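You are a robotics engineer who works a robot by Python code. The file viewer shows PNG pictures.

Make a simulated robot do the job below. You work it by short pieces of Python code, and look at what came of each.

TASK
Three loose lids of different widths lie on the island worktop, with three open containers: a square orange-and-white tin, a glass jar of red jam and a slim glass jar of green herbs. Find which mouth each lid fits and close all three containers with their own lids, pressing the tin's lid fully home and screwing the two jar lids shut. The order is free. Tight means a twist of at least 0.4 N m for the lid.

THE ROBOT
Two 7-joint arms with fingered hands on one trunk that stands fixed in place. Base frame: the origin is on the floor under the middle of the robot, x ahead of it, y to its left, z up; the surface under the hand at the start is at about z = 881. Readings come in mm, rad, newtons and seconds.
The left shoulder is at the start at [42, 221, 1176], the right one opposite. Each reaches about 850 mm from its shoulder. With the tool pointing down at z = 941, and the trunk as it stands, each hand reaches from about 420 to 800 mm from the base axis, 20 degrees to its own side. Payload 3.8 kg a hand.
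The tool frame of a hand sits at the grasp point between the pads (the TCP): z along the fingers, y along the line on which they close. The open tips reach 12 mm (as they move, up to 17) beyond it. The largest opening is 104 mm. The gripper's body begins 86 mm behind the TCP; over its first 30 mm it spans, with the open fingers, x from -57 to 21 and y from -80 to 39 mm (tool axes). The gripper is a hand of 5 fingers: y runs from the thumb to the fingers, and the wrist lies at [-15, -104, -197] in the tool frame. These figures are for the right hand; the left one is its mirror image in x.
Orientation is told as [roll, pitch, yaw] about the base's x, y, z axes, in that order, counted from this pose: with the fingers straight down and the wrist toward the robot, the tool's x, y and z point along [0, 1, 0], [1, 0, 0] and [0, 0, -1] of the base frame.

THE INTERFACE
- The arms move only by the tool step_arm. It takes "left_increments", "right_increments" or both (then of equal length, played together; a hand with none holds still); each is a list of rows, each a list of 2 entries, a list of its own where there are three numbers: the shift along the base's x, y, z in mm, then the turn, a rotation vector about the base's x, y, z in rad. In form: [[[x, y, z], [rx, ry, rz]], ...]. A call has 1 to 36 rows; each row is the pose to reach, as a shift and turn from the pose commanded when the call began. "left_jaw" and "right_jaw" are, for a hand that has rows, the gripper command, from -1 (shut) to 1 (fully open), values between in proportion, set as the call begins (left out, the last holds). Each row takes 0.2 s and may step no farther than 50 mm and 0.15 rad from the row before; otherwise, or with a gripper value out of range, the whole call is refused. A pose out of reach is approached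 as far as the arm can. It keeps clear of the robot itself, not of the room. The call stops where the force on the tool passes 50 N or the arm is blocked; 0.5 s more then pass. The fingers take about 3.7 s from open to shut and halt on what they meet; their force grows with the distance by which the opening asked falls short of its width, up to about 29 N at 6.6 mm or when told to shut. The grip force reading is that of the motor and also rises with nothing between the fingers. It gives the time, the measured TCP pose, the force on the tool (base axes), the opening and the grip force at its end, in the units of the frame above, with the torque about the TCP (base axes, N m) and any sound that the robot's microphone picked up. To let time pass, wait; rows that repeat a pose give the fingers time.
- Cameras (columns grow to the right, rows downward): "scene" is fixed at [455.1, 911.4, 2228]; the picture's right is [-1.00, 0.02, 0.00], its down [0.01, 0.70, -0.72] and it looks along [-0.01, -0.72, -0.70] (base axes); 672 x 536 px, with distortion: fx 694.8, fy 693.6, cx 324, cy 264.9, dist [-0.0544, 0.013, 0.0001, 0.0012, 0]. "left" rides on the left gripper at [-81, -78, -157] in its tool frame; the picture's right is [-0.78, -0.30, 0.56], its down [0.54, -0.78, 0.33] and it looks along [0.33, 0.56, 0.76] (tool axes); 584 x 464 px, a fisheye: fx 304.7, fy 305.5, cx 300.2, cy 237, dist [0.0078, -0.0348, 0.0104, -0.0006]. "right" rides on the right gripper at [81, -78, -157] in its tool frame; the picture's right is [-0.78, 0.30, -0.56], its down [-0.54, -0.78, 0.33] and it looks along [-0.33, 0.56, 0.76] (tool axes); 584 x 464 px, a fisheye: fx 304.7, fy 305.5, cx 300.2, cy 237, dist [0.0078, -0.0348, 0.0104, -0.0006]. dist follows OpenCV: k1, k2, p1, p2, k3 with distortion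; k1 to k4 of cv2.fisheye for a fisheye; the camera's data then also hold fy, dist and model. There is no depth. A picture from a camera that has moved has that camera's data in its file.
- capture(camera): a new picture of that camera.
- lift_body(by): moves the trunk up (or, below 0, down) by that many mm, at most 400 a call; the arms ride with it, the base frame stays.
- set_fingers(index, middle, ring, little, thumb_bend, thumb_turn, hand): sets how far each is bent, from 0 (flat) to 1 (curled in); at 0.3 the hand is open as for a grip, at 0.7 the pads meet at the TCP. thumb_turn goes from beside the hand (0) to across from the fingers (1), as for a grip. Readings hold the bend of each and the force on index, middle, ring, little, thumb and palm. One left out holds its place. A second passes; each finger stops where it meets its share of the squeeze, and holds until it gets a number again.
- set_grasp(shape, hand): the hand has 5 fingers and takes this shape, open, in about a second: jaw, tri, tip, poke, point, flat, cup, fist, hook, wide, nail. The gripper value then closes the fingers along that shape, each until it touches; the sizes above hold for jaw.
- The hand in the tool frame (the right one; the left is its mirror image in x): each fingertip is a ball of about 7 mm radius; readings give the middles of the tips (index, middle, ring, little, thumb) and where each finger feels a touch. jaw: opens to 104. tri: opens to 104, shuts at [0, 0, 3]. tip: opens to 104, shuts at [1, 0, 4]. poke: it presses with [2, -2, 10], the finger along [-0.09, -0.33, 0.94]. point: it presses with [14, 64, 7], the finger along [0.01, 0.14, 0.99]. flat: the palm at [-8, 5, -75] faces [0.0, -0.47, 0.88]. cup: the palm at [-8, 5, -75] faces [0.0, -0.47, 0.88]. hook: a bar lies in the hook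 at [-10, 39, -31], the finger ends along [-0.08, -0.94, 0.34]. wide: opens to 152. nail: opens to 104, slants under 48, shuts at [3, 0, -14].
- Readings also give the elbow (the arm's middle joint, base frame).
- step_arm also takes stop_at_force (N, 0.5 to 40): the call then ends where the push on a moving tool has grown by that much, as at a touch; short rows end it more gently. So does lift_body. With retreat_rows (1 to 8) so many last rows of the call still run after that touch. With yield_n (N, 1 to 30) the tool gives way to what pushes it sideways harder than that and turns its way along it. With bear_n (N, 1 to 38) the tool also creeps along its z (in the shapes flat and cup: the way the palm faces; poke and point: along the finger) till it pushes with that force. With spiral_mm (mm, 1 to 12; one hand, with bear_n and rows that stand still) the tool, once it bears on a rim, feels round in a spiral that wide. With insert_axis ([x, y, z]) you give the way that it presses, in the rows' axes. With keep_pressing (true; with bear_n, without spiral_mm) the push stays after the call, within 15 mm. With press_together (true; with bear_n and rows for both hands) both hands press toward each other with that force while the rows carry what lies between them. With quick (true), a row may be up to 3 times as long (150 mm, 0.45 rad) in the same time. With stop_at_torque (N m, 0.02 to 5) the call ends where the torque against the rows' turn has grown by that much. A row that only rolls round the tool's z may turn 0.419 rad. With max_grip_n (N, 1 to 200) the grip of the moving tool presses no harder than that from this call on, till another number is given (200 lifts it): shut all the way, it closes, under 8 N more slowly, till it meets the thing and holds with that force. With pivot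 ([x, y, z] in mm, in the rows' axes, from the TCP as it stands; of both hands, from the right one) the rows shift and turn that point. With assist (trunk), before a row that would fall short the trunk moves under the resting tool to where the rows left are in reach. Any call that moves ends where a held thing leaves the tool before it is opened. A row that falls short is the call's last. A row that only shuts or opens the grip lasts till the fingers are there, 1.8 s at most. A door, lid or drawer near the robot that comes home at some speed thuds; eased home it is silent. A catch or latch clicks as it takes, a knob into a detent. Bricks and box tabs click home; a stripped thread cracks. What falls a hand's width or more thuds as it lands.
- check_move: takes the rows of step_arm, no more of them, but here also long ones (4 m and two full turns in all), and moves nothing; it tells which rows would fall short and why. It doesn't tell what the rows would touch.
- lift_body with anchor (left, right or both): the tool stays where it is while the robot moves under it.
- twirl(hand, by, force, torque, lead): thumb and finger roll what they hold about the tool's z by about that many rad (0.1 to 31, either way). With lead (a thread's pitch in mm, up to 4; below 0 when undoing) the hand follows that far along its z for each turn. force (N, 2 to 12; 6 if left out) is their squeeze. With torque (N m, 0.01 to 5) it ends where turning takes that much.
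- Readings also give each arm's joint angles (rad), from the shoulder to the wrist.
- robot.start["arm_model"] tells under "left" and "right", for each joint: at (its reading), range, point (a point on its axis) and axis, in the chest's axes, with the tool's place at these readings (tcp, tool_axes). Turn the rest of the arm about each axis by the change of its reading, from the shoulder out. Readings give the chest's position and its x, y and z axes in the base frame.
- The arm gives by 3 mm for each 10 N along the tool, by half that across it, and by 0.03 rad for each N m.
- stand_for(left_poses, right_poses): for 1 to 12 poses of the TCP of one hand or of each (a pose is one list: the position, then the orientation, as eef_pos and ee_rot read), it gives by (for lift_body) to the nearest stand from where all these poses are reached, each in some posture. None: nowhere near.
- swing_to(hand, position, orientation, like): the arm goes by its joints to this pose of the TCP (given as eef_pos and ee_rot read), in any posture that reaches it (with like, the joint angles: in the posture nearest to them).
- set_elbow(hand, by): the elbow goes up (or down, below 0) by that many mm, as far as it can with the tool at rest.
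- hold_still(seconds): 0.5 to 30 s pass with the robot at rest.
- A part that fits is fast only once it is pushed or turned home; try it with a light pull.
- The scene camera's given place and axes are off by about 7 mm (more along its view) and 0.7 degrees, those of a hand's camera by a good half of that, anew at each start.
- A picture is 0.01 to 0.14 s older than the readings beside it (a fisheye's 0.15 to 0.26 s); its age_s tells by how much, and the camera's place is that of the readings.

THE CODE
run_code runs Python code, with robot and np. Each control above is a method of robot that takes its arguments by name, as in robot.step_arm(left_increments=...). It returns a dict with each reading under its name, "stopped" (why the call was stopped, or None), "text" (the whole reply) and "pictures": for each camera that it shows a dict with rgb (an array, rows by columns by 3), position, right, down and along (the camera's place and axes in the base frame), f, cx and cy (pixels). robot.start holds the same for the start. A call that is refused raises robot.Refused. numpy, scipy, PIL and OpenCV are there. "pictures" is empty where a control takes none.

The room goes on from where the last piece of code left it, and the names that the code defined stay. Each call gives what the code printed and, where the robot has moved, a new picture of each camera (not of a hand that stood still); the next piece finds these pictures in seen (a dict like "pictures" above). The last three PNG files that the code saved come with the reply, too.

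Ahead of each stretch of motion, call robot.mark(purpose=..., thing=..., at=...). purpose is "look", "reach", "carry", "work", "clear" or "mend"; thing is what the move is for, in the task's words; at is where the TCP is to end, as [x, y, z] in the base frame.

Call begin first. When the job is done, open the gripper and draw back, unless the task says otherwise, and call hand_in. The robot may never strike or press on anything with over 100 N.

Request:
begin()

```text
The code runs in /workdir/runs/start0.
time_s: 0.0
left_eef_pos: [429.1, -26.1, 1128.9]
left_ee_rot: [0.001, 0.0, 0.002]
left_force: [0.3, 0.5, 0.4]
left_moment: [0.0, 0.02, -0.02]
left_opening: 103.5
left_finger_force: 0.1
left_shape: jaw
left_bend: [0.3, 0.3, 0.3, 0.3, 0.3, 0.97]
left_finger forces: [0.0, 0.0, 0.0, 0.1, 0.0, 0.0]
left_fingertips: [[-6.2, 58.0, 2.9], [11.0, 59.1, 4.4], [28.7, 59.4, 0.2], [43.4, 56.7, -18.4], [-0.2, -58.9, 2.1]]
left_joint angles: [1.937, 0.403, -1.358, 1.957, -1.885, 1.751, -1.655]
left_elbow: [309.9, 307.3, 1251.2]
right_eef_pos: [406.2, -436.4, 1169.7]
right_ee_rot: [-0.002, 0.0, 0.0]
right_force: [-0.3, -0.1, 0.3]
right_moment: [0.0, -0.02, 0.0]
right_opening: 103.5
right_finger_force: 0.1
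right_shape: jaw
right_bend: [0.3, 0.3, 0.3, 0.3, 0.3, 0.97]
right_finger forces: [0.0, 0.0, 0.0, 0.0, 0.0, 0.0]
right_fingertips: [[6.4, 58.1, 2.5], [-11.1, 59.0, 4.0], [-27.5, 58.8, 0.4], [-42.7, 57.2, -18.7], [0.0, -59.7, 1.3]]
right_joint angles: [0.365, 1.33, 0.52, 1.957, 1.407, -1.763, 0.264]
right_elbow: [81.6, -506.1, 1128.8]
trunk travel left (down, up): [-252.0, 204.0]
chest position: [2.5, -0.4, 1181.4]
chest axes: [[0.9939, 0.0004, -0.1104], [-0.0004, 1.0, 0.0001], [0.1104, -0.0001, 0.9939]]
at 0 s; pictures: scene, right, left
```

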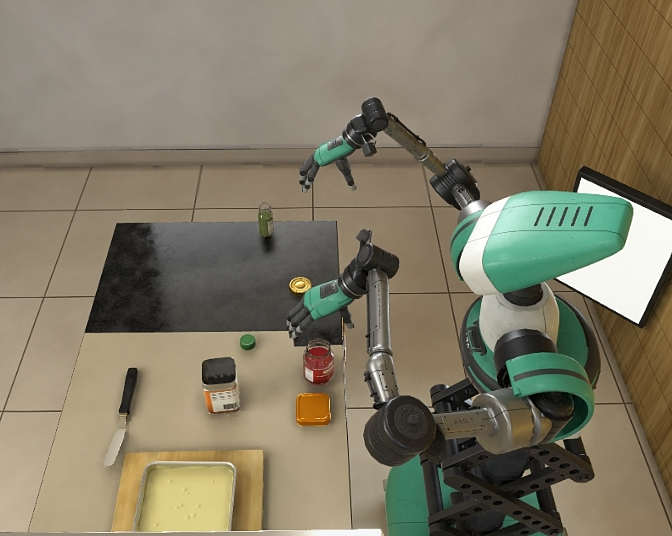

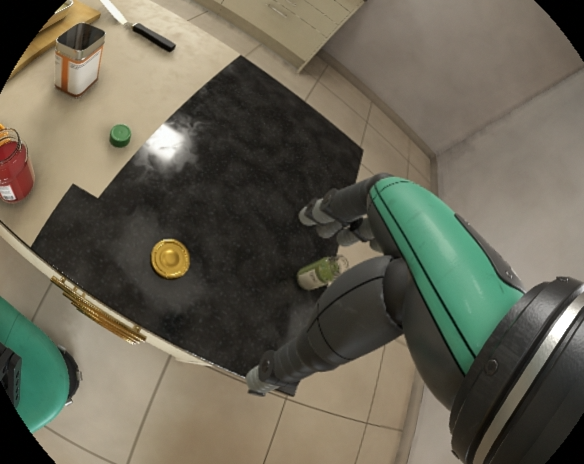

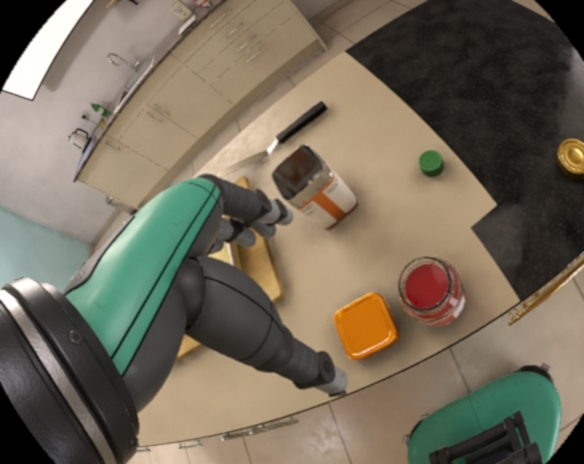

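```python
import cv2, json
from PIL import Image
S=robot.start
print(S.keys())
for k,p in S['pictures'].items():
    print(k,{a:(b if a!='rgb' else b.shape) for a,b in p.items()})
print(S['arm_model'])
P0={k:dict(v) for k,v in S['pictures'].items()}
def crop(p,box,s,name,grid=None):
    im=p['rgb'] if isinstance(p,dict) else p
    x0,y0,x1,y1=box
    c=cv2.resize(np.ascontiguousarray(im[y0:y1,x0:x1]),None,fx=s,fy=s,interpolation=cv2.INTER_CUBIC)
    if grid:
        for x in range((x0//grid+1)*grid,x1,grid):
            X=int((x-x0+.5)*s); cv2.line(c,(X,0),(X,8),(0,255,255),1); cv2.putText(c,str(x),(X-12,20),0,0.35,(0,255,255),1)
        for y in range((y0//grid+1)*grid,y1,grid):
            Y=int((y-y0+.5)*s); cv2.line(c,(0,Y),(8,Y),(0,255,255),1); cv2.putText(c,str(y),(10,Y+4),0,0.35,(0,255,255),1)
    if name: Image.fromarray(c).save(name)
    return c
crop(P0['scene'],(180,190,370,440),5,'a.png',10)
crop(P0['left'],(250,120,584,380),4,'b.png',10)
crop(P0['right'],(0,0,380,320),3,'c.png',20)
```

```text
dict_keys(['stopped', 'text', 'time_s', 'left_eef_pos', 'left_ee_rot', 'left_force', 'left_moment', 'left_opening', 'left_finger_force', 'left_shape', 'left_bend', 'left_finger forces', 'left_fingertips', 'left_joint angles', 'left_elbow', 'right_eef_pos', 'right_ee_rot', 'right_force', 'right_moment', 'right_opening', 'right_finger_force', 'right_shape', 'right_bend', 'right_finger forces', 'right_fingertips', 'right_joint angles', 'right_elbow', 'trunk travel left (down, up)', 'chest position', 'chest axes', 'pictures', 'arm_model'])
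scene {'position': array([ 455.1,  911.4, 2228. ]), 'right': array([-0.9998,  0.0176,  0.    ]), 'down': array([ 0.0123,  0.6983, -0.7157]), 'along': array([-0.0126, -0.7156, -0.6984]), 'f': 694.8, 'cx': 324.0, 'cy': 264.9, 'fy': 693.6, 'dist': array([-0.0544,  0.013 ,  0.0001,  0.0012,  0.    ]), 'model': 'radial', 'age_s': 0.051, 'rgb': (536, 672, 3)}
right {'position': array([ 327.2, -356.4, 1326.5]), 'right': array([ 0.297 , -0.7759,  0.5565]), 'down': array([-0.7765, -0.5355, -0.3321]), 'along': array([ 0.5557, -0.3335, -0.7616]), 'f': 304.7, 'cx': 300.2, 'cy': 237.0, 'fy': 305.5, 'dist': array([ 0.0078, -0.0348,  0.0104, -0.0006]), 'model': 'fisheye', 'age_s': 0.205, 'rgb': (464, 584, 3)}
left {'position': array([ 352.8, -107.8, 1286. ]), 'right': array([-0.2938, -0.7767, -0.557 ]), 'down': array([-0.7765,  0.5338, -0.3348]), 'along': array([ 0.5574,  0.3341, -0.76  ]), 'f': 304.7, 'cx': 300.2, 'cy': 237.0, 'fy': 305.5, 'dist': array([ 0.0078, -0.0348,  0.0104, -0.0006]), 'model': 'fisheye', 'age_s': 0.185, 'rgb': (464, 584, 3)}
{'left': {'at': [1.93749, 0.40265, -1.35769, 1.95669, -1.88565, 1.75004, -1.65405], 'range': [[-1.15192, 2.96706], [-0.40143, 2.56563], [-2.56563, 2.56563], [0.03491, 2.51327], [-2.86234, 2.86234], [-2.00713, 2.00713], [-3.00197, 3.00197]], 'point': [[39.7, 152.2, 0.2], [39.7, 221.2, 0.2], [115.0, 255.6, 29.1], [298.9, 309.0, 106.5], [319.0, 206.9, 138.8], [305.1, -11.8, 180.3], [342.8, -11.8, 140.3]], 'axis': [[0.0, -1.0, 0.0001], [-0.3588, 0.0001, 0.9334], [-0.8588, -0.3918, -0.33], [0.428, -0.1946, -0.8826], [0.0624, 0.9806, -0.186], [0.7247, 0.0836, 0.6839], [-0.6863, -0.0002, 0.7273]], 'slides': [False, False, False, False, False, False, False], 'tcp': [430.7, -26.8, -4.2], 'tool_axes': [[-0.0005, 1.0, -0.0002], [0.9939, 0.0005, 0.1104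], [0.1104, -0.0002, -0.9939]]}, 'right': {'at': [0.36512, 1.32924, 0.52063, 1.95739, 1.40604, -1.76313, 0.26337], 'range': [[-1.15192, 2.96706], [-0.40143, 2.56563], [-2.56563, 2.56563], [0.03491, 2.51327], [-2.86234, 2.86234], [-2.00713, 2.00713], [-3.00197, 3.00197]], 'point': [[39.7, -151.9, 0.3], [39.7, -221.0, 0.3], [47.2, -306.0, -19.3], [83.5, -508.0, -42.4], [151.6, -509.1, 42.8], [276.1, -452.0, 218.8], [313.9, -452.0, 178.7]], 'axis': [[0.0, -1.0, 0.0001], [-0.934, 0.0, -0.3573], [0.0854, -0.971, -0.2233], [-0.7656, -0.2074, 0.609], [0.5584, 0.256, 0.7891], [0.1897, -0.9654, 0.1789], [0.6859, -0.0001, -0.7277]], 'slides': [False, False, False, False, False, False, False], 'tcp': [401.6, -437.1, 34.2], 'tool_axes': [[-0.0002, 1.0, -0.0003], [0.9939, 0.0002, 0.1099], [0.1099, -0.0003, -0.9939]]}}
at 0 s; pictures: a.png, b.png, c.png
```

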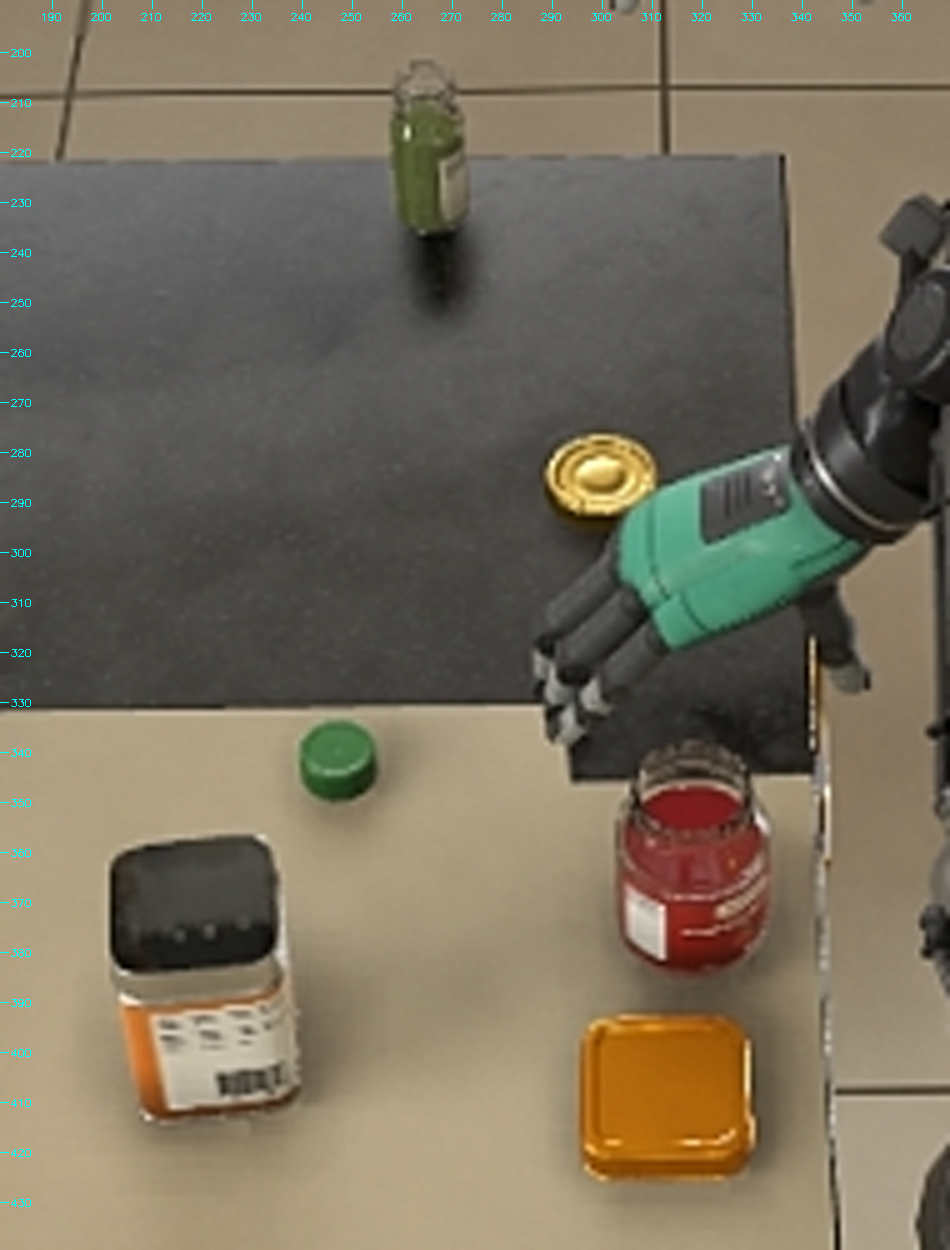

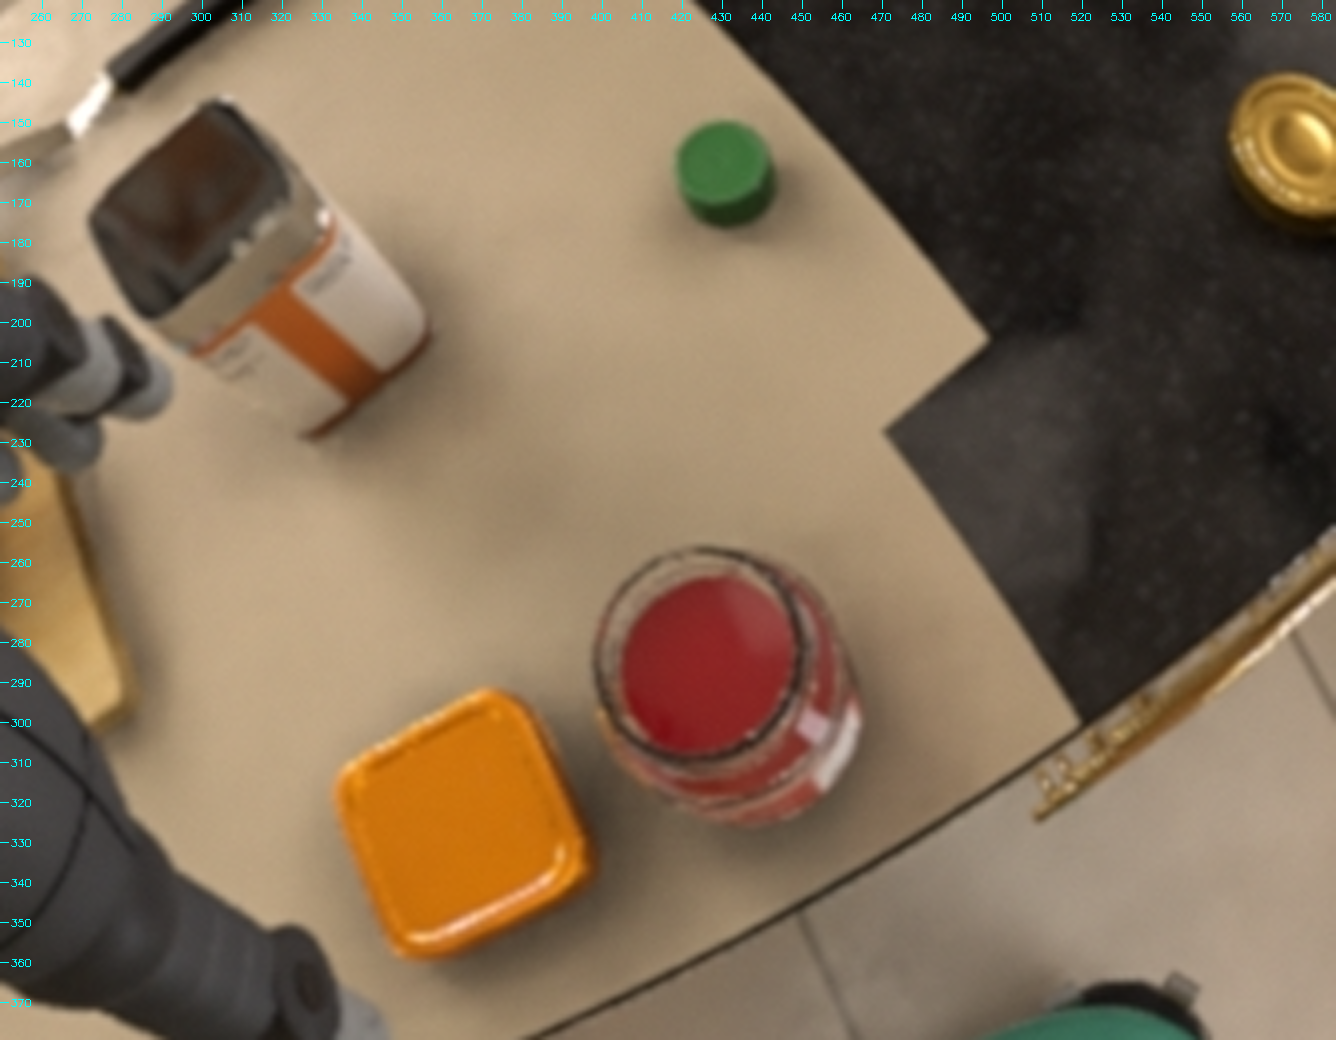

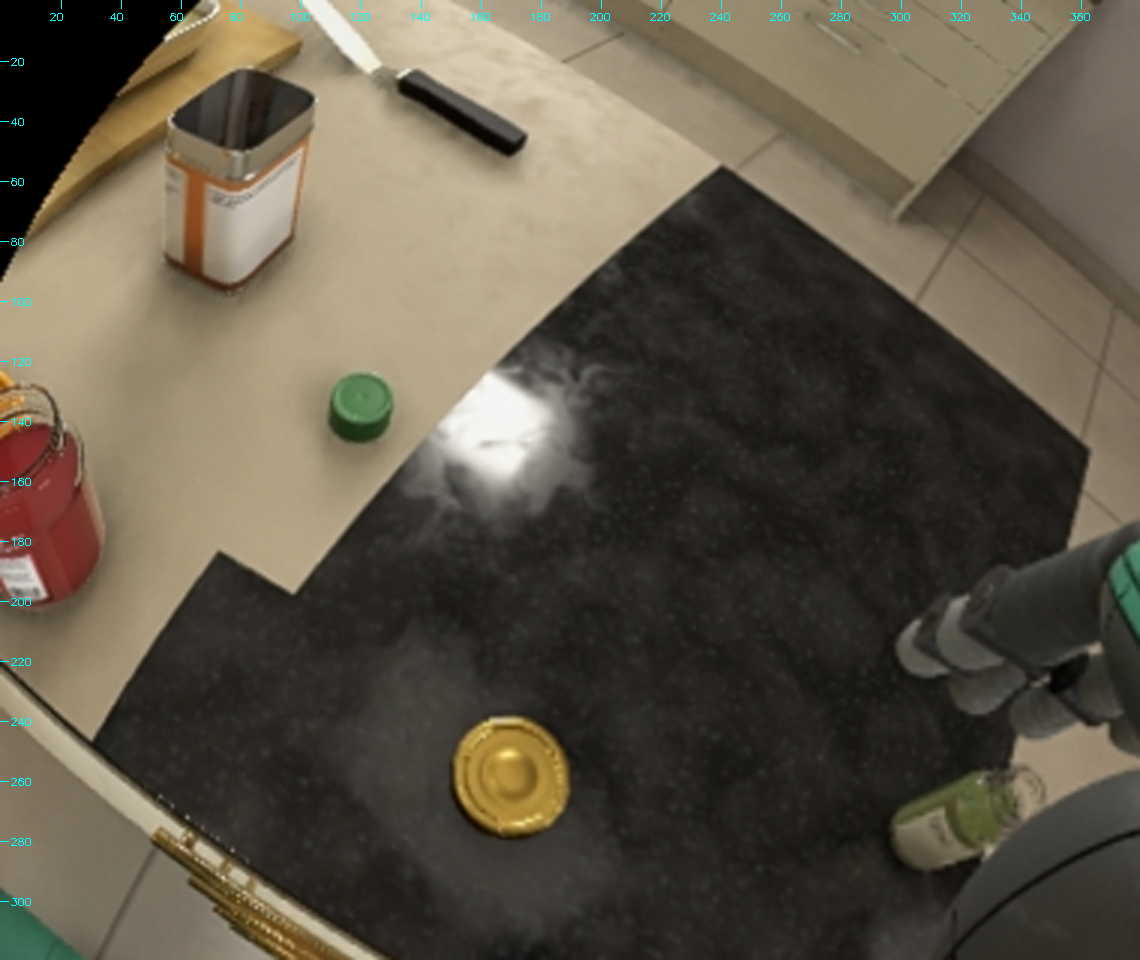

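```python
from scipy.spatial.transform import Rotation as Rot
from scipy.optimize import least_squares
np.set_printoptions(precision=2,suppress=True,linewidth=160)
def KD(p):
    return np.array([[p['f'],0,p['cx']],[0,p['fy'],p['cy']],[0,0,1.]]),np.array(p['dist'],float)
def RC(p):
    R=np.array([p['right'],p['down'],p['along']],float)
    u,_,vt=np.linalg.svd(R); return u@vt,np.array(p['position'],float)
def proj(p,X):
    X=np.atleast_2d(np.array(X,float)); R,C=RC(p); K,D=KD(p)
    Y=(X-C)@R.T
    if p['model']=='fisheye':
        r=np.hypot(Y[:,0],Y[:,1]); th=np.arctan2(r,Y[:,2])
        td=th*(1+D[0]*th**2+D[1]*th**4+D[2]*th**6+D[3]*th**8)
        s=td/np.maximum(r,1e-9)
        return np.c_[K[0,0]*Y[:,0]*s+K[0,2],K[1,1]*Y[:,1]*s+K[1,2]]
    return cv2.projectPoints(Y.reshape(-1,1,3),np.zeros(3),np.zeros(3),K,D)[0].reshape(-1,2)
def ray(p,uv):
    R,C=RC(p); K,D=KD(p); uv=np.array(uv,float).reshape(-1,1,2)
    n=(cv2.fisheye.undistortPoints(uv,K,D) if p['model']=='fisheye' else cv2.undistortPoints(uv,K,D)).reshape(-1,2)
    d=np.c_[n,np.ones(len(n))]@R
    return C,d/np.linalg.norm(d,axis=1)[:,None]
def onz(p,uv,z):
    C,d=ray(p,uv); X=C+d*((z-C[2])/d[:,2])[:,None]
    return X[0] if len(X)==1 else X
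def tri(obs):
    A=np.zeros((3,3));b=np.zeros(3)
    for p,uv in obs:
        C,d=ray(p,uv); d=d[0]; M=np.eye(3)-np.outer(d,d); A+=M;b+=M@C
    X=np.linalg.solve(A,b)
    r=least_squares(lambda X:np.concatenate([proj(p,X)[0]-uv for p,uv in obs]),X)
    return r.x,r.fun
def cu(box,s,pt): return np.array([box[0]+(pt[0]+.5)/s-.5,box[1]+(pt[1]+.5)/s-.5])
A=lambda *pt:cu((180,190),5,pt);B=lambda *pt:cu((250,120),4,pt);Cc=lambda *pt:cu((0,0),3,pt)
feat={
 'green':dict(scene=A(338,749),left=B(722,163),right=Cc(361,399)),
 'gold':dict(scene=A(601,474),left=B(1299,143),right=Cc(511,774)),
 'notch1':dict(scene=A(571,783),left=B(883,431),right=Cc(219,550)),
 'notch2':dict(left=B(991,340),right=Cc(296,596)),
 'notch3':dict(scene=A(812,774),left=B(1083,722),right=Cc(94,741)),
 'jam':dict(scene=A(693,790),left=B(699,654)),
 'olid':dict(scene=A(667,1086),left=B(461,822)),
 'tin':dict(scene=A(195,905),left=B(190,208),right=Cc(241,110)),
 'herb':dict(scene=A(424,77),right=Cc(1022,792)),
 'far':dict(scene=np.array([84.5,332]),left=np.array([345,51]),right=Cc(722,166)),
 'far2':dict(scene=np.array([116,223]),right=Cc(1089,449)),
}
for k,f in feat.items():
    X,r=tri([(P0[c],uv) for c,uv in f.items()]); print(k,X,r)
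    print('    ',[ (c,onz(P0[c],uv,881)[:2]) for c,uv in f.items()])
```

```text
green [ 612.32 -178.21  902.68] [ 4.98  2.59  0.19  1.35  4.53 -2.81]
     [('scene', array([ 627.85, -204.61])), ('left', array([ 629.29, -183.37])), ('right', array([ 616.79, -166.71]))]
gold [ 482.96 -365.87  901.27] [ 5.2   2.35  0.59  1.13  3.33 -3.05]
     [('scene', array([ 497.43, -394.44])), ('left', array([ 491.76, -380.12])), ('right', array([ 483.32, -364.27]))]
notch1 [ 497.23 -169.69  887.04] [ 5.38  1.93  0.45  0.9   3.85 -2.95]
     [('scene', array([ 510.82, -180.9 ])), ('left', array([ 500.89, -170.82])), ('right', array([ 491.77, -165.17]))]
notch2 [ 498.52 -220.06  889.32] [ 1.43  2.16  1.81 -2.26]
     [('left', array([ 505.41, -222.65])), ('right', array([ 497.01, -217.41]))]
notch3 [ 378.57 -176.28  887.24] [ 5.23  0.95  0.54  0.47  2.91 -2.76]
     [('scene', array([ 391.09, -184.59])), ('left', array([ 379.89, -177.02])), ('right', array([ 373.24, -172.09]))]
jam [441.15 -85.04 986.39] [ 4.23  1.79 -0.44 -1.98]
     [('scene', array([ 450.35, -175.44])), ('left', array([469.5 , -76.29]))]
olid [456.19  17.03 903.58] [ 3.58  1.1  -0.49 -2.19]
     [('scene', array([464.41,  -1.35])), ('left', array([459.07,  24.99]))]
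tin [658.91 -11.92 997.21] [ 4.99  3.06  0.54  1.31  5.28 -2.98]
     [('scene', array([ 690.96, -108.39])), ('left', array([786.06,  26.57])), ('right', array([759.59, 110.07]))]
herb [ 589.78 -598.21  975.51] [ 2.31  4.53  2.85 -0.82]
     [('scene', array([ 607.91, -733.86])), ('right', array([ 654.57, -656.96]))]
far [1033.12 -218.74  885.58] [ 2.56  3.65 -0.24  0.69  4.93 -1.75]
     [('scene', array([1044.42, -234.78])), ('left', array([1043.08, -221.91])), ('right', array([1019.37, -212.67]))]
far2 [1042.07 -645.43  879.64] [ 0.9   3.23  3.23 -0.63]
     [('scene', array([1047.08, -658.6 ])), ('right', array([1025.75, -634.57]))]
at 0 s; pictures: none, as the robot has not moved
```

```python
def mosaic(items,name,s=8,half=20,cols=4):
    tiles=[]
    for p,c in items:
        x,y=int(round(c[0])),int(round(c[1]))
        im=cv2.copyMakeBorder(p['rgb'],100,100,100,100,cv2.BORDER_CONSTANT)
        t=cv2.resize(im[y-half+100:y+half+100,x-half+100:x+half+100],None,fx=s,fy=s,interpolation=cv2.INTER_CUBIC)
        X=int(round((c[0]-(x-half)+.5)*s-.5));Y=int(round((c[1]-(y-half)+.5)*s-.5))
        cv2.drawMarker(t,(X,Y),(255,0,255),cv2.MARKER_CROSS,9,1)
        cv2.putText(t,'%.1f,%.1f'%tuple(c),(2,12),0,0.4,(0,255,255),1)
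        tiles.append(t)
    while len(tiles)%cols: tiles.append(np.zeros_like(tiles[0]))
    Image.fromarray(np.vstack([np.hstack(tiles[i:i+cols]) for i in range(0,len(tiles),cols)])).save(name)
items=[(P0[c],uv) for k in ['notch1','notch2','notch3','far','far2','green','gold'] for c,uv in feat[k].items()]
mosaic(items,'a.png',s=6,half=22,cols=5)
R0=np.array([[0,1,0],[1,0,0],[0,0,-1.]]).T
def Rtool(rpy): return Rot.from_euler('xyz',rpy).as_matrix()@R0
def rpy_of(R): return Rot.from_matrix(R@R0.T).as_euler('xyz')
def tips(r,h): return np.array(r[h+'_eef_pos'])+np.array(r[h+'_fingertips'])@Rtool(r[h+'_ee_rot']).T
def overlay(p,curves,box,s,name=None,pts=None):
    c=crop(p,box,s,None)
    cols=[(255,0,255),(0,255,255),(255,255,0),(0,120,255),(255,255,255)]
    for i,X in enumerate(curves):
        uv=(proj(p,X)-np.array(box[:2])+.5)*s-.5
        for u in uv:
            if np.all(np.abs(u)<1e4): cv2.circle(c,(int(round(u[0])),int(round(u[1]))),1,cols[i%5],-1)
    if name: Image.fromarray(c).save(name)
    return c
def ball(p,c,r,n=30):
    d=c-RC(p)[1]; d/=np.linalg.norm(d); a=np.cross(d,[0,0.3,1]); a/=np.linalg.norm(a); b=np.cross(d,a)
    t=np.linspace(0,2*np.pi,n); return c+r*(np.outer(np.cos(t),a)+np.outer(np.sin(t),b))
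o1=overlay(P0['left'],[ball(P0['left'],t,7) for t in tips(S,'left')],(200,180,370,410),4)
o2=overlay(P0['right'],[ball(P0['right'],t,7) for t in tips(S,'right')],(230,180,400,410),4)
Image.fromarray(np.hstack([o1,o2])).save('b.png')
overlay(P0['scene'],[ball(P0['scene'],t,7) for h in ['left','right'] for t in tips(S,h)],(270,160,380,350),6,'c.png');
```

```text
at 0 s; pictures: a.png, b.png, c.png
```

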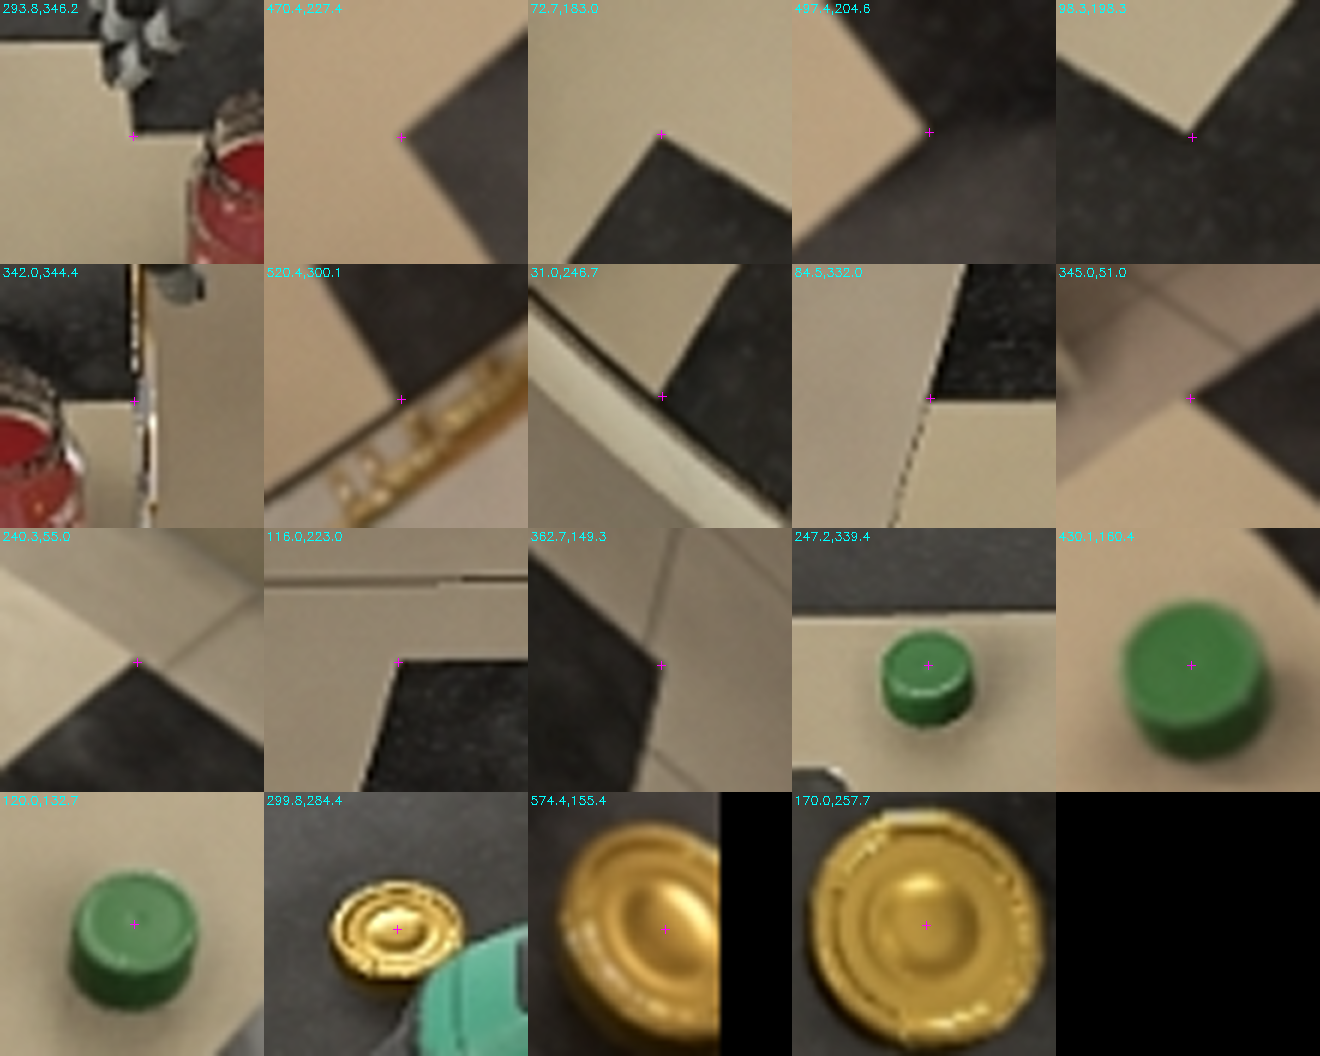

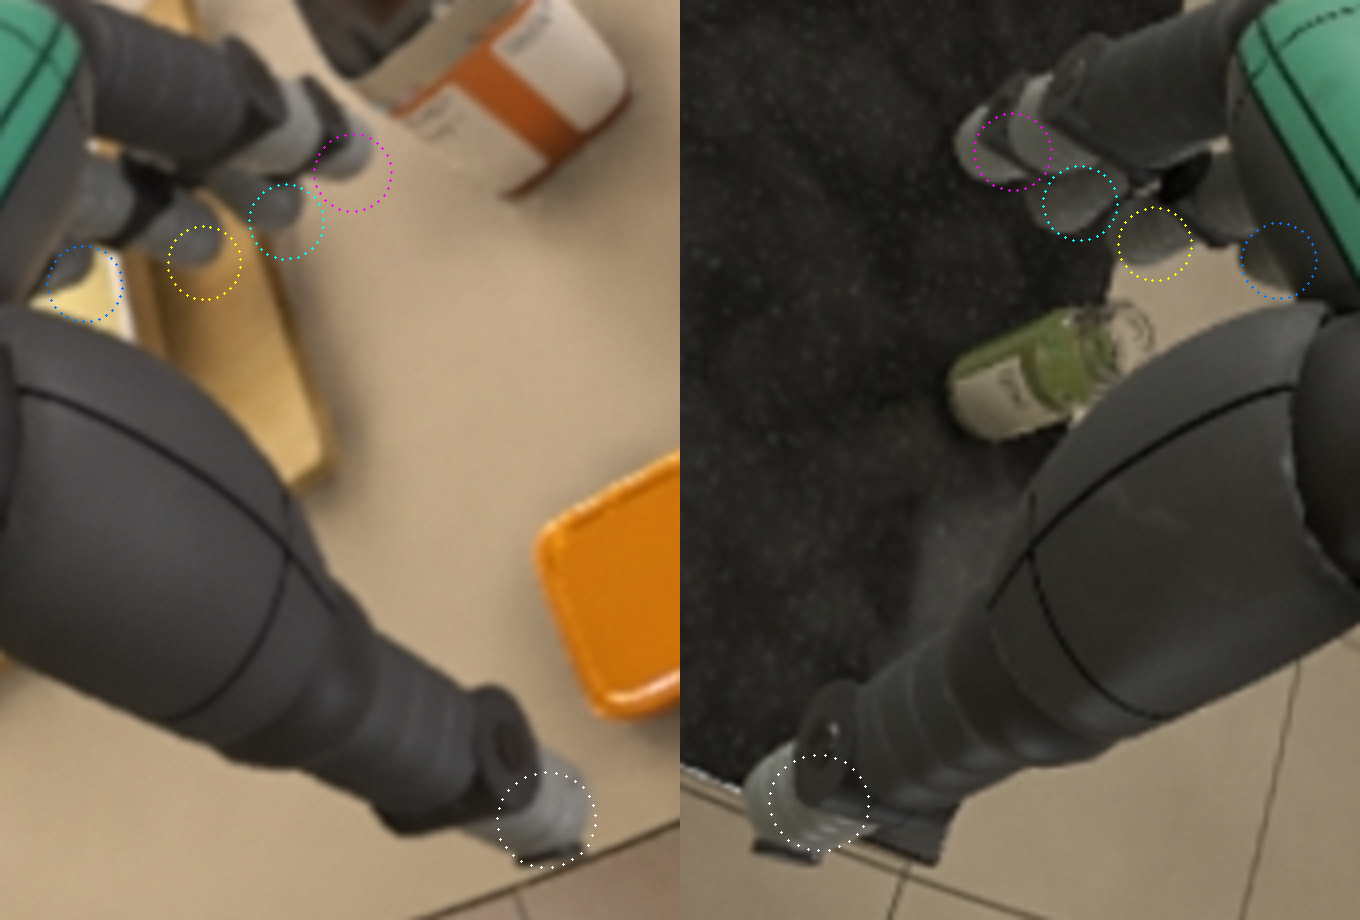

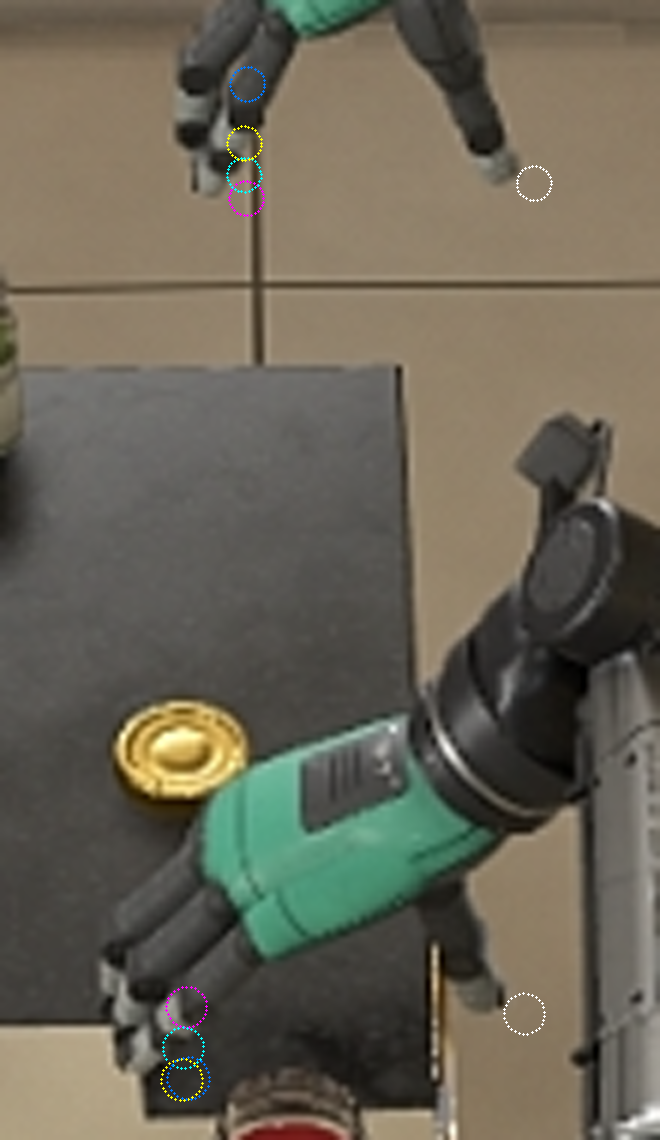

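```python
FR={}   # frames: name -> (cam, picture)
OBS=[]  # (frame, point name, uv, sigma)
FIX=[]  # (frame, X, uv, sigma)
for c in P0: FR[c+'0']=(c,P0[c])
def add(fr,name,uv,s=0.5): OBS.append((fr,name,np.array(uv,float),s))
add('scene0','n1',(293.7,345.7));add('left0','n1',(470.5,227.4));add('right0','n1',(72.7,183.2))
add('left0','n2',(497.4,204.5));add('right0','n2',(98.2,198.0))
add('scene0','n3',(341.8,344.3),.8);add('left0','n3',(520.0,300.3),.8);add('right0','n3',(30.7,246.8),.8)
add('scene0','f1',(84.3,332.4));add('left0','f1',(345.7,50.9));add('right0','f1',(240.3,54.9))
add('scene0','f2',(115.8,222.9));add('right0','f2',(362.9,149.2))
for k in ['green','gold']:
    for c,uv in feat[k].items(): add(c+'0',k,uv,0.8)
ONTOP={'n1','n2','n3','f1','f2','f3'}
def nomtips(h):
    t=np.array([[6,59,3],[-11,59,4],[-28,60,0],[-43,57,-19],[0,-60,2.]])
    if h=='left': t[:,0]*=-1
    return t
CAMT={'left':(np.array([-81,-78,-157.]),),'right':(np.array([81,-78,-157.]),)}
# camera axes in the tool frame, from the start (tool straight down)
RCT={}
a=np.array([[0.2954,-0.7763,0.5567],[-0.7765,-0.5347,-0.3334],[0.5565,-0.3338,-0.7608]])@R0
u,_,vt=np.linalg.svd(a); RCT['right']=u@vt
RCT['left']=np.diag([-1,1,1])@RCT['right']@np.diag([-1,1,1])
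def tool_from_cam(h,p):
    R,C=RC(p); Rt=R.T@RCT[h]; return C-Rt@CAMT[h][0],Rt
for h in ['left','right']:
    t,Rt=tool_from_cam(h,P0[h]); print(h,t,np.round(rpy_of(Rt),4).tolist())
def tipsw(h,p,t=None):
    c,Rt=tool_from_cam(h,p); return c+(nomtips(h) if t is None else np.array(t))@Rt.T
TL=tipsw('left',P0['left']);TR=tipsw('right',P0['right'])
for i,pt in {0:(333,142),1:(266,196),2:(186,233),4:(545,800)}.items(): FIX.append(('left0',TL[i],cu((200,180),4,pt),1.5))
for i,pt in {0:(992,143),1:(1063,199),2:(1141,231),4:(792,795)}.items(): FIX.append(('right0',TR[i],cu((230,180),4,(pt[0]-680,pt[1])),1.5))
for X,pt in [(TR[0],(208,182)),(TR[4],(497,168)),(TL[4],(485,995)),(TL[2],(143,1058))]: FIX.append(('scene0',X,cu((270,160),6,pt),0.7))
DEL={c:np.zeros(6) for c in P0}
def corr(cam,p,d=None):
    d=DEL[cam] if d is None else d
    R,C=RC(p); q=dict(p); R2=Rot.from_rotvec(d[3:]).as_matrix()@R
    q['position']=C+R.T@d[:3]; q['right'],q['down'],q['along']=R2
    return q
def F(n): return corr(*FR[n])
PT={}
def BA(verbose=True):
    global ZT
    names=sorted({o[1] for o in OBS}); cams=['scene','left','right']
    for n in names:
        if n not in PT:
            ob=[(F(f),uv) for f,m,uv,s in OBS if m==n]
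            PT[n]=tri(ob)[0] if len(ob)>1 else onz(ob[0][0],ob[0][1],881)
    x0=np.concatenate([DEL[c] for c in cams]+[[881.]]+[PT[n] for n in names])
    def res(x,show=False):
        D={c:x[6*i:6*i+6] for i,c in enumerate(cams)}; zt=x[18]; P=dict(zip(names,x[19:].reshape(-1,3)))
        Q={f:corr(c,p,D[c]) for f,(c,p) in FR.items() if f in used}; r=[]
        for f,n,uv,s in OBS:
            e=proj(Q[f],P[n])[0]-uv; r+=list(e/s)
            if show and np.abs(e).max()>1.5*s: print(f,n,e)
        for f,X,uv,s in FIX:
            e=proj(Q[f],X)[0]-uv; r+=list(e/s)
            if show: print(f,'tip',e)
        for c in cams:
            sp,sr=(6,0.010) if c=='scene' else (3,0.006)
            r+=list(D[c][:3]/sp)+list(D[c][3:]/sr)
        r.append((zt-881)/1.0)
        for n in names:
            if n in ONTOP: r.append((P[n][2]-zt)/0.3)
            if n.startswith('tile'): r.append(P[n][2]/2)
        return np.array(r)
    used={o[0] for o in OBS}|{o[0] for o in FIX}
    s=least_squares(res,x0,x_scale='jac',loss='soft_l1',f_scale=2)
    for i,c in enumerate(cams): DEL[c]=s.x[6*i:6*i+6]
    ZT=s.x[18]; PT.update(dict(zip(names,s.x[19:].reshape(-1,3))))
    sd=np.sqrt(np.diag(np.linalg.inv(s.jac.T@s.jac)))
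    if verbose:
        res(s.x,True)
        for i,c in enumerate(cams): print(c,DEL[c][:3],np.degrees(DEL[c][3:]),'sd',sd[6*i:6*i+3],np.degrees(sd[6*i+3:6*i+6]))
        print('zt',ZT,'cost',s.cost)
        for i,n in enumerate(names): print(n,PT[n],sd[19+3*i:22+3*i])
BA()
for k in ['jam','olid','tin','herb']:
    X,r=tri([(F(c+'0'),uv) for c,uv in feat[k].items()]); print(k,X,r)
```

```text
left [ 430.97  -26.77 1129.1 ] [-0.0003, -0.0016, 0.001]
right [ 405.04 -437.37 1169.4 ] [-0.0003, 0.0015, 0.0009]
left0 tip [0.56 0.09]
left0 tip [ 0.97 -0.12]
left0 tip [1.09 0.02]
left0 tip [-2.43  0.1 ]
right0 tip [-0.04  0.  ]
right0 tip [-1.1  -0.99]
right0 tip [-0.46  0.1 ]
right0 tip [0.88 1.69]
scene0 tip [ 0.16 -0.11]
scene0 tip [ 0.28 -0.19]
scene0 tip [-0.11 -0.21]
scene0 tip [-0.89 -0.12]
scene [-1.95  0.55 -3.26] [ 0.22 -0.59 -0.01] sd [4.81 4.45 4.49] [0.16 0.17 0.15]
left [1.19 2.47 1.49] [ 0.12 -0.34 -0.26] sd [1.13 0.98 1.37] [0.2  0.23 0.17]
right [3.14 1.82 1.03] [ 0.24 -0.25 -0.52] sd [0.89 0.94 1.36] [0.17 0.18 0.16]
zt 881.3743220516051 cost 10.33162453790137
f1 [1025.21 -223.48  881.37] [2.62 1.92 0.98]
f2 [1025.55 -646.28  881.39] [2.98 2.9  0.98]
gold [ 480.19 -369.16  895.08] [1.44 1.55 2.74]
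green [ 609.64 -180.14  898.69] [1.75 1.41 2.24]
n1 [ 495.02 -170.82  881.41] [1.04 1.18 0.97]
n2 [ 499.79 -222.11  881.37] [1.07 1.24 0.98]
n3 [ 375.7  -175.64  881.36] [1.15 1.33 0.97]
jam [436.22 -84.36 982.2 ] [ 0.15  0.06 -0.02 -0.07]
olid [450.51  18.48 897.08] [-0.08 -0.02  0.01  0.05]
tin [656.49 -13.65 994.26] [ 0.23  0.22  0.23  0.13  0.24 -0.42]
herb [ 577.42 -593.97  984.67] [ 0.08  0.15  0.09 -0.03]
at 0 s; pictures: none, as the robot has not moved
```

```python
def circ(x,y,z,r,n=48):
    t=np.linspace(0,2*np.pi,n,endpoint=False); return np.c_[x+r*np.cos(t),y+r*np.sin(t),np.full(n,z)]
def rsq(x,y,z,w,yaw,rc,n=8,w2=None):
    h=w/2-rc; g=(w if w2 is None else w2)/2-rc; P=[]
    cs=[(h,g),(-h,g),(-h,-g),(h,-g)]
    for k in range(4):
        c=np.array(cs[k]); c2=np.array(cs[(k+1)%4])
        for t in np.linspace(0,np.pi/2,5,endpoint=False): P.append(c+rc*np.array([np.cos(k*np.pi/2+t),np.sin(k*np.pi/2+t)]))
        nn=rc*np.array([np.cos((k+1)*np.pi/2),np.sin((k+1)*np.pi/2)])
        for t in np.linspace(0,1,n,endpoint=False): P.append(c+(c2-c)*t+nn)
    P=np.array(P)@np.array([[np.cos(yaw),np.sin(yaw)],[-np.sin(yaw),np.cos(yaw)]])
    return np.c_[P+[x,y],np.full(len(P),z)]
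def ortho(p,x,y,z,half,s=5):
    # top view at height z: up = +x, left = +y
    g=(np.arange(2*half*s)+.5)/s-half
    Y,X=np.meshgrid(y-g,x-g)
    uv=proj(p,np.c_[X.ravel(),Y.ravel(),np.full(X.size,z)]).astype(np.float32).reshape(X.shape+(2,))
    im=cv2.remap(p['rgb'],uv[...,0],uv[...,1],cv2.INTER_CUBIC)
    n=2*half*s
    for k in range(-half//10*10,half+1,10):
        for j in range(-half//10*10,half+1,10):
            cv2.circle(im,(int((half+k)*s),int((half+j)*s)),2 if k==j==0 else 1,(0,255,255),-1)
    return im
def save(rows,name):
    rr=[]
    for r in rows:
        H=max(i.shape[0] for i in r); rr.append(np.hstack([np.pad(i,((0,H-i.shape[0]),(0,0),(0,0))) for i in r]))
    W=max(i.shape[1] for i in rr)
    Image.fromarray(np.vstack([np.pad(i,((0,0),(0,W-i.shape[1]),(0,0))) for i in rr])).save(name)
fs=['scene0','left0','right0']
save([[ortho(F(f),656.5,-13.6,994,60,4) for f in fs],[ortho(F(f),450.5,18.5,899,60,4) for f in fs]],'a.png')
save([[ortho(F(f),436.2,-84.4,982,60,4) for f in fs],[ortho(F(f),480.2,-369.2,895,60,4) for f in fs]],'b.png')
save([[ortho(F(f),577.4,-594,984,60,4) for f in fs],[ortho(F(f),609.6,-180.1,899,60,4) for f in fs]],'c.png')
```

```text
at 0 s; pictures: a.png, b.png, c.png
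```

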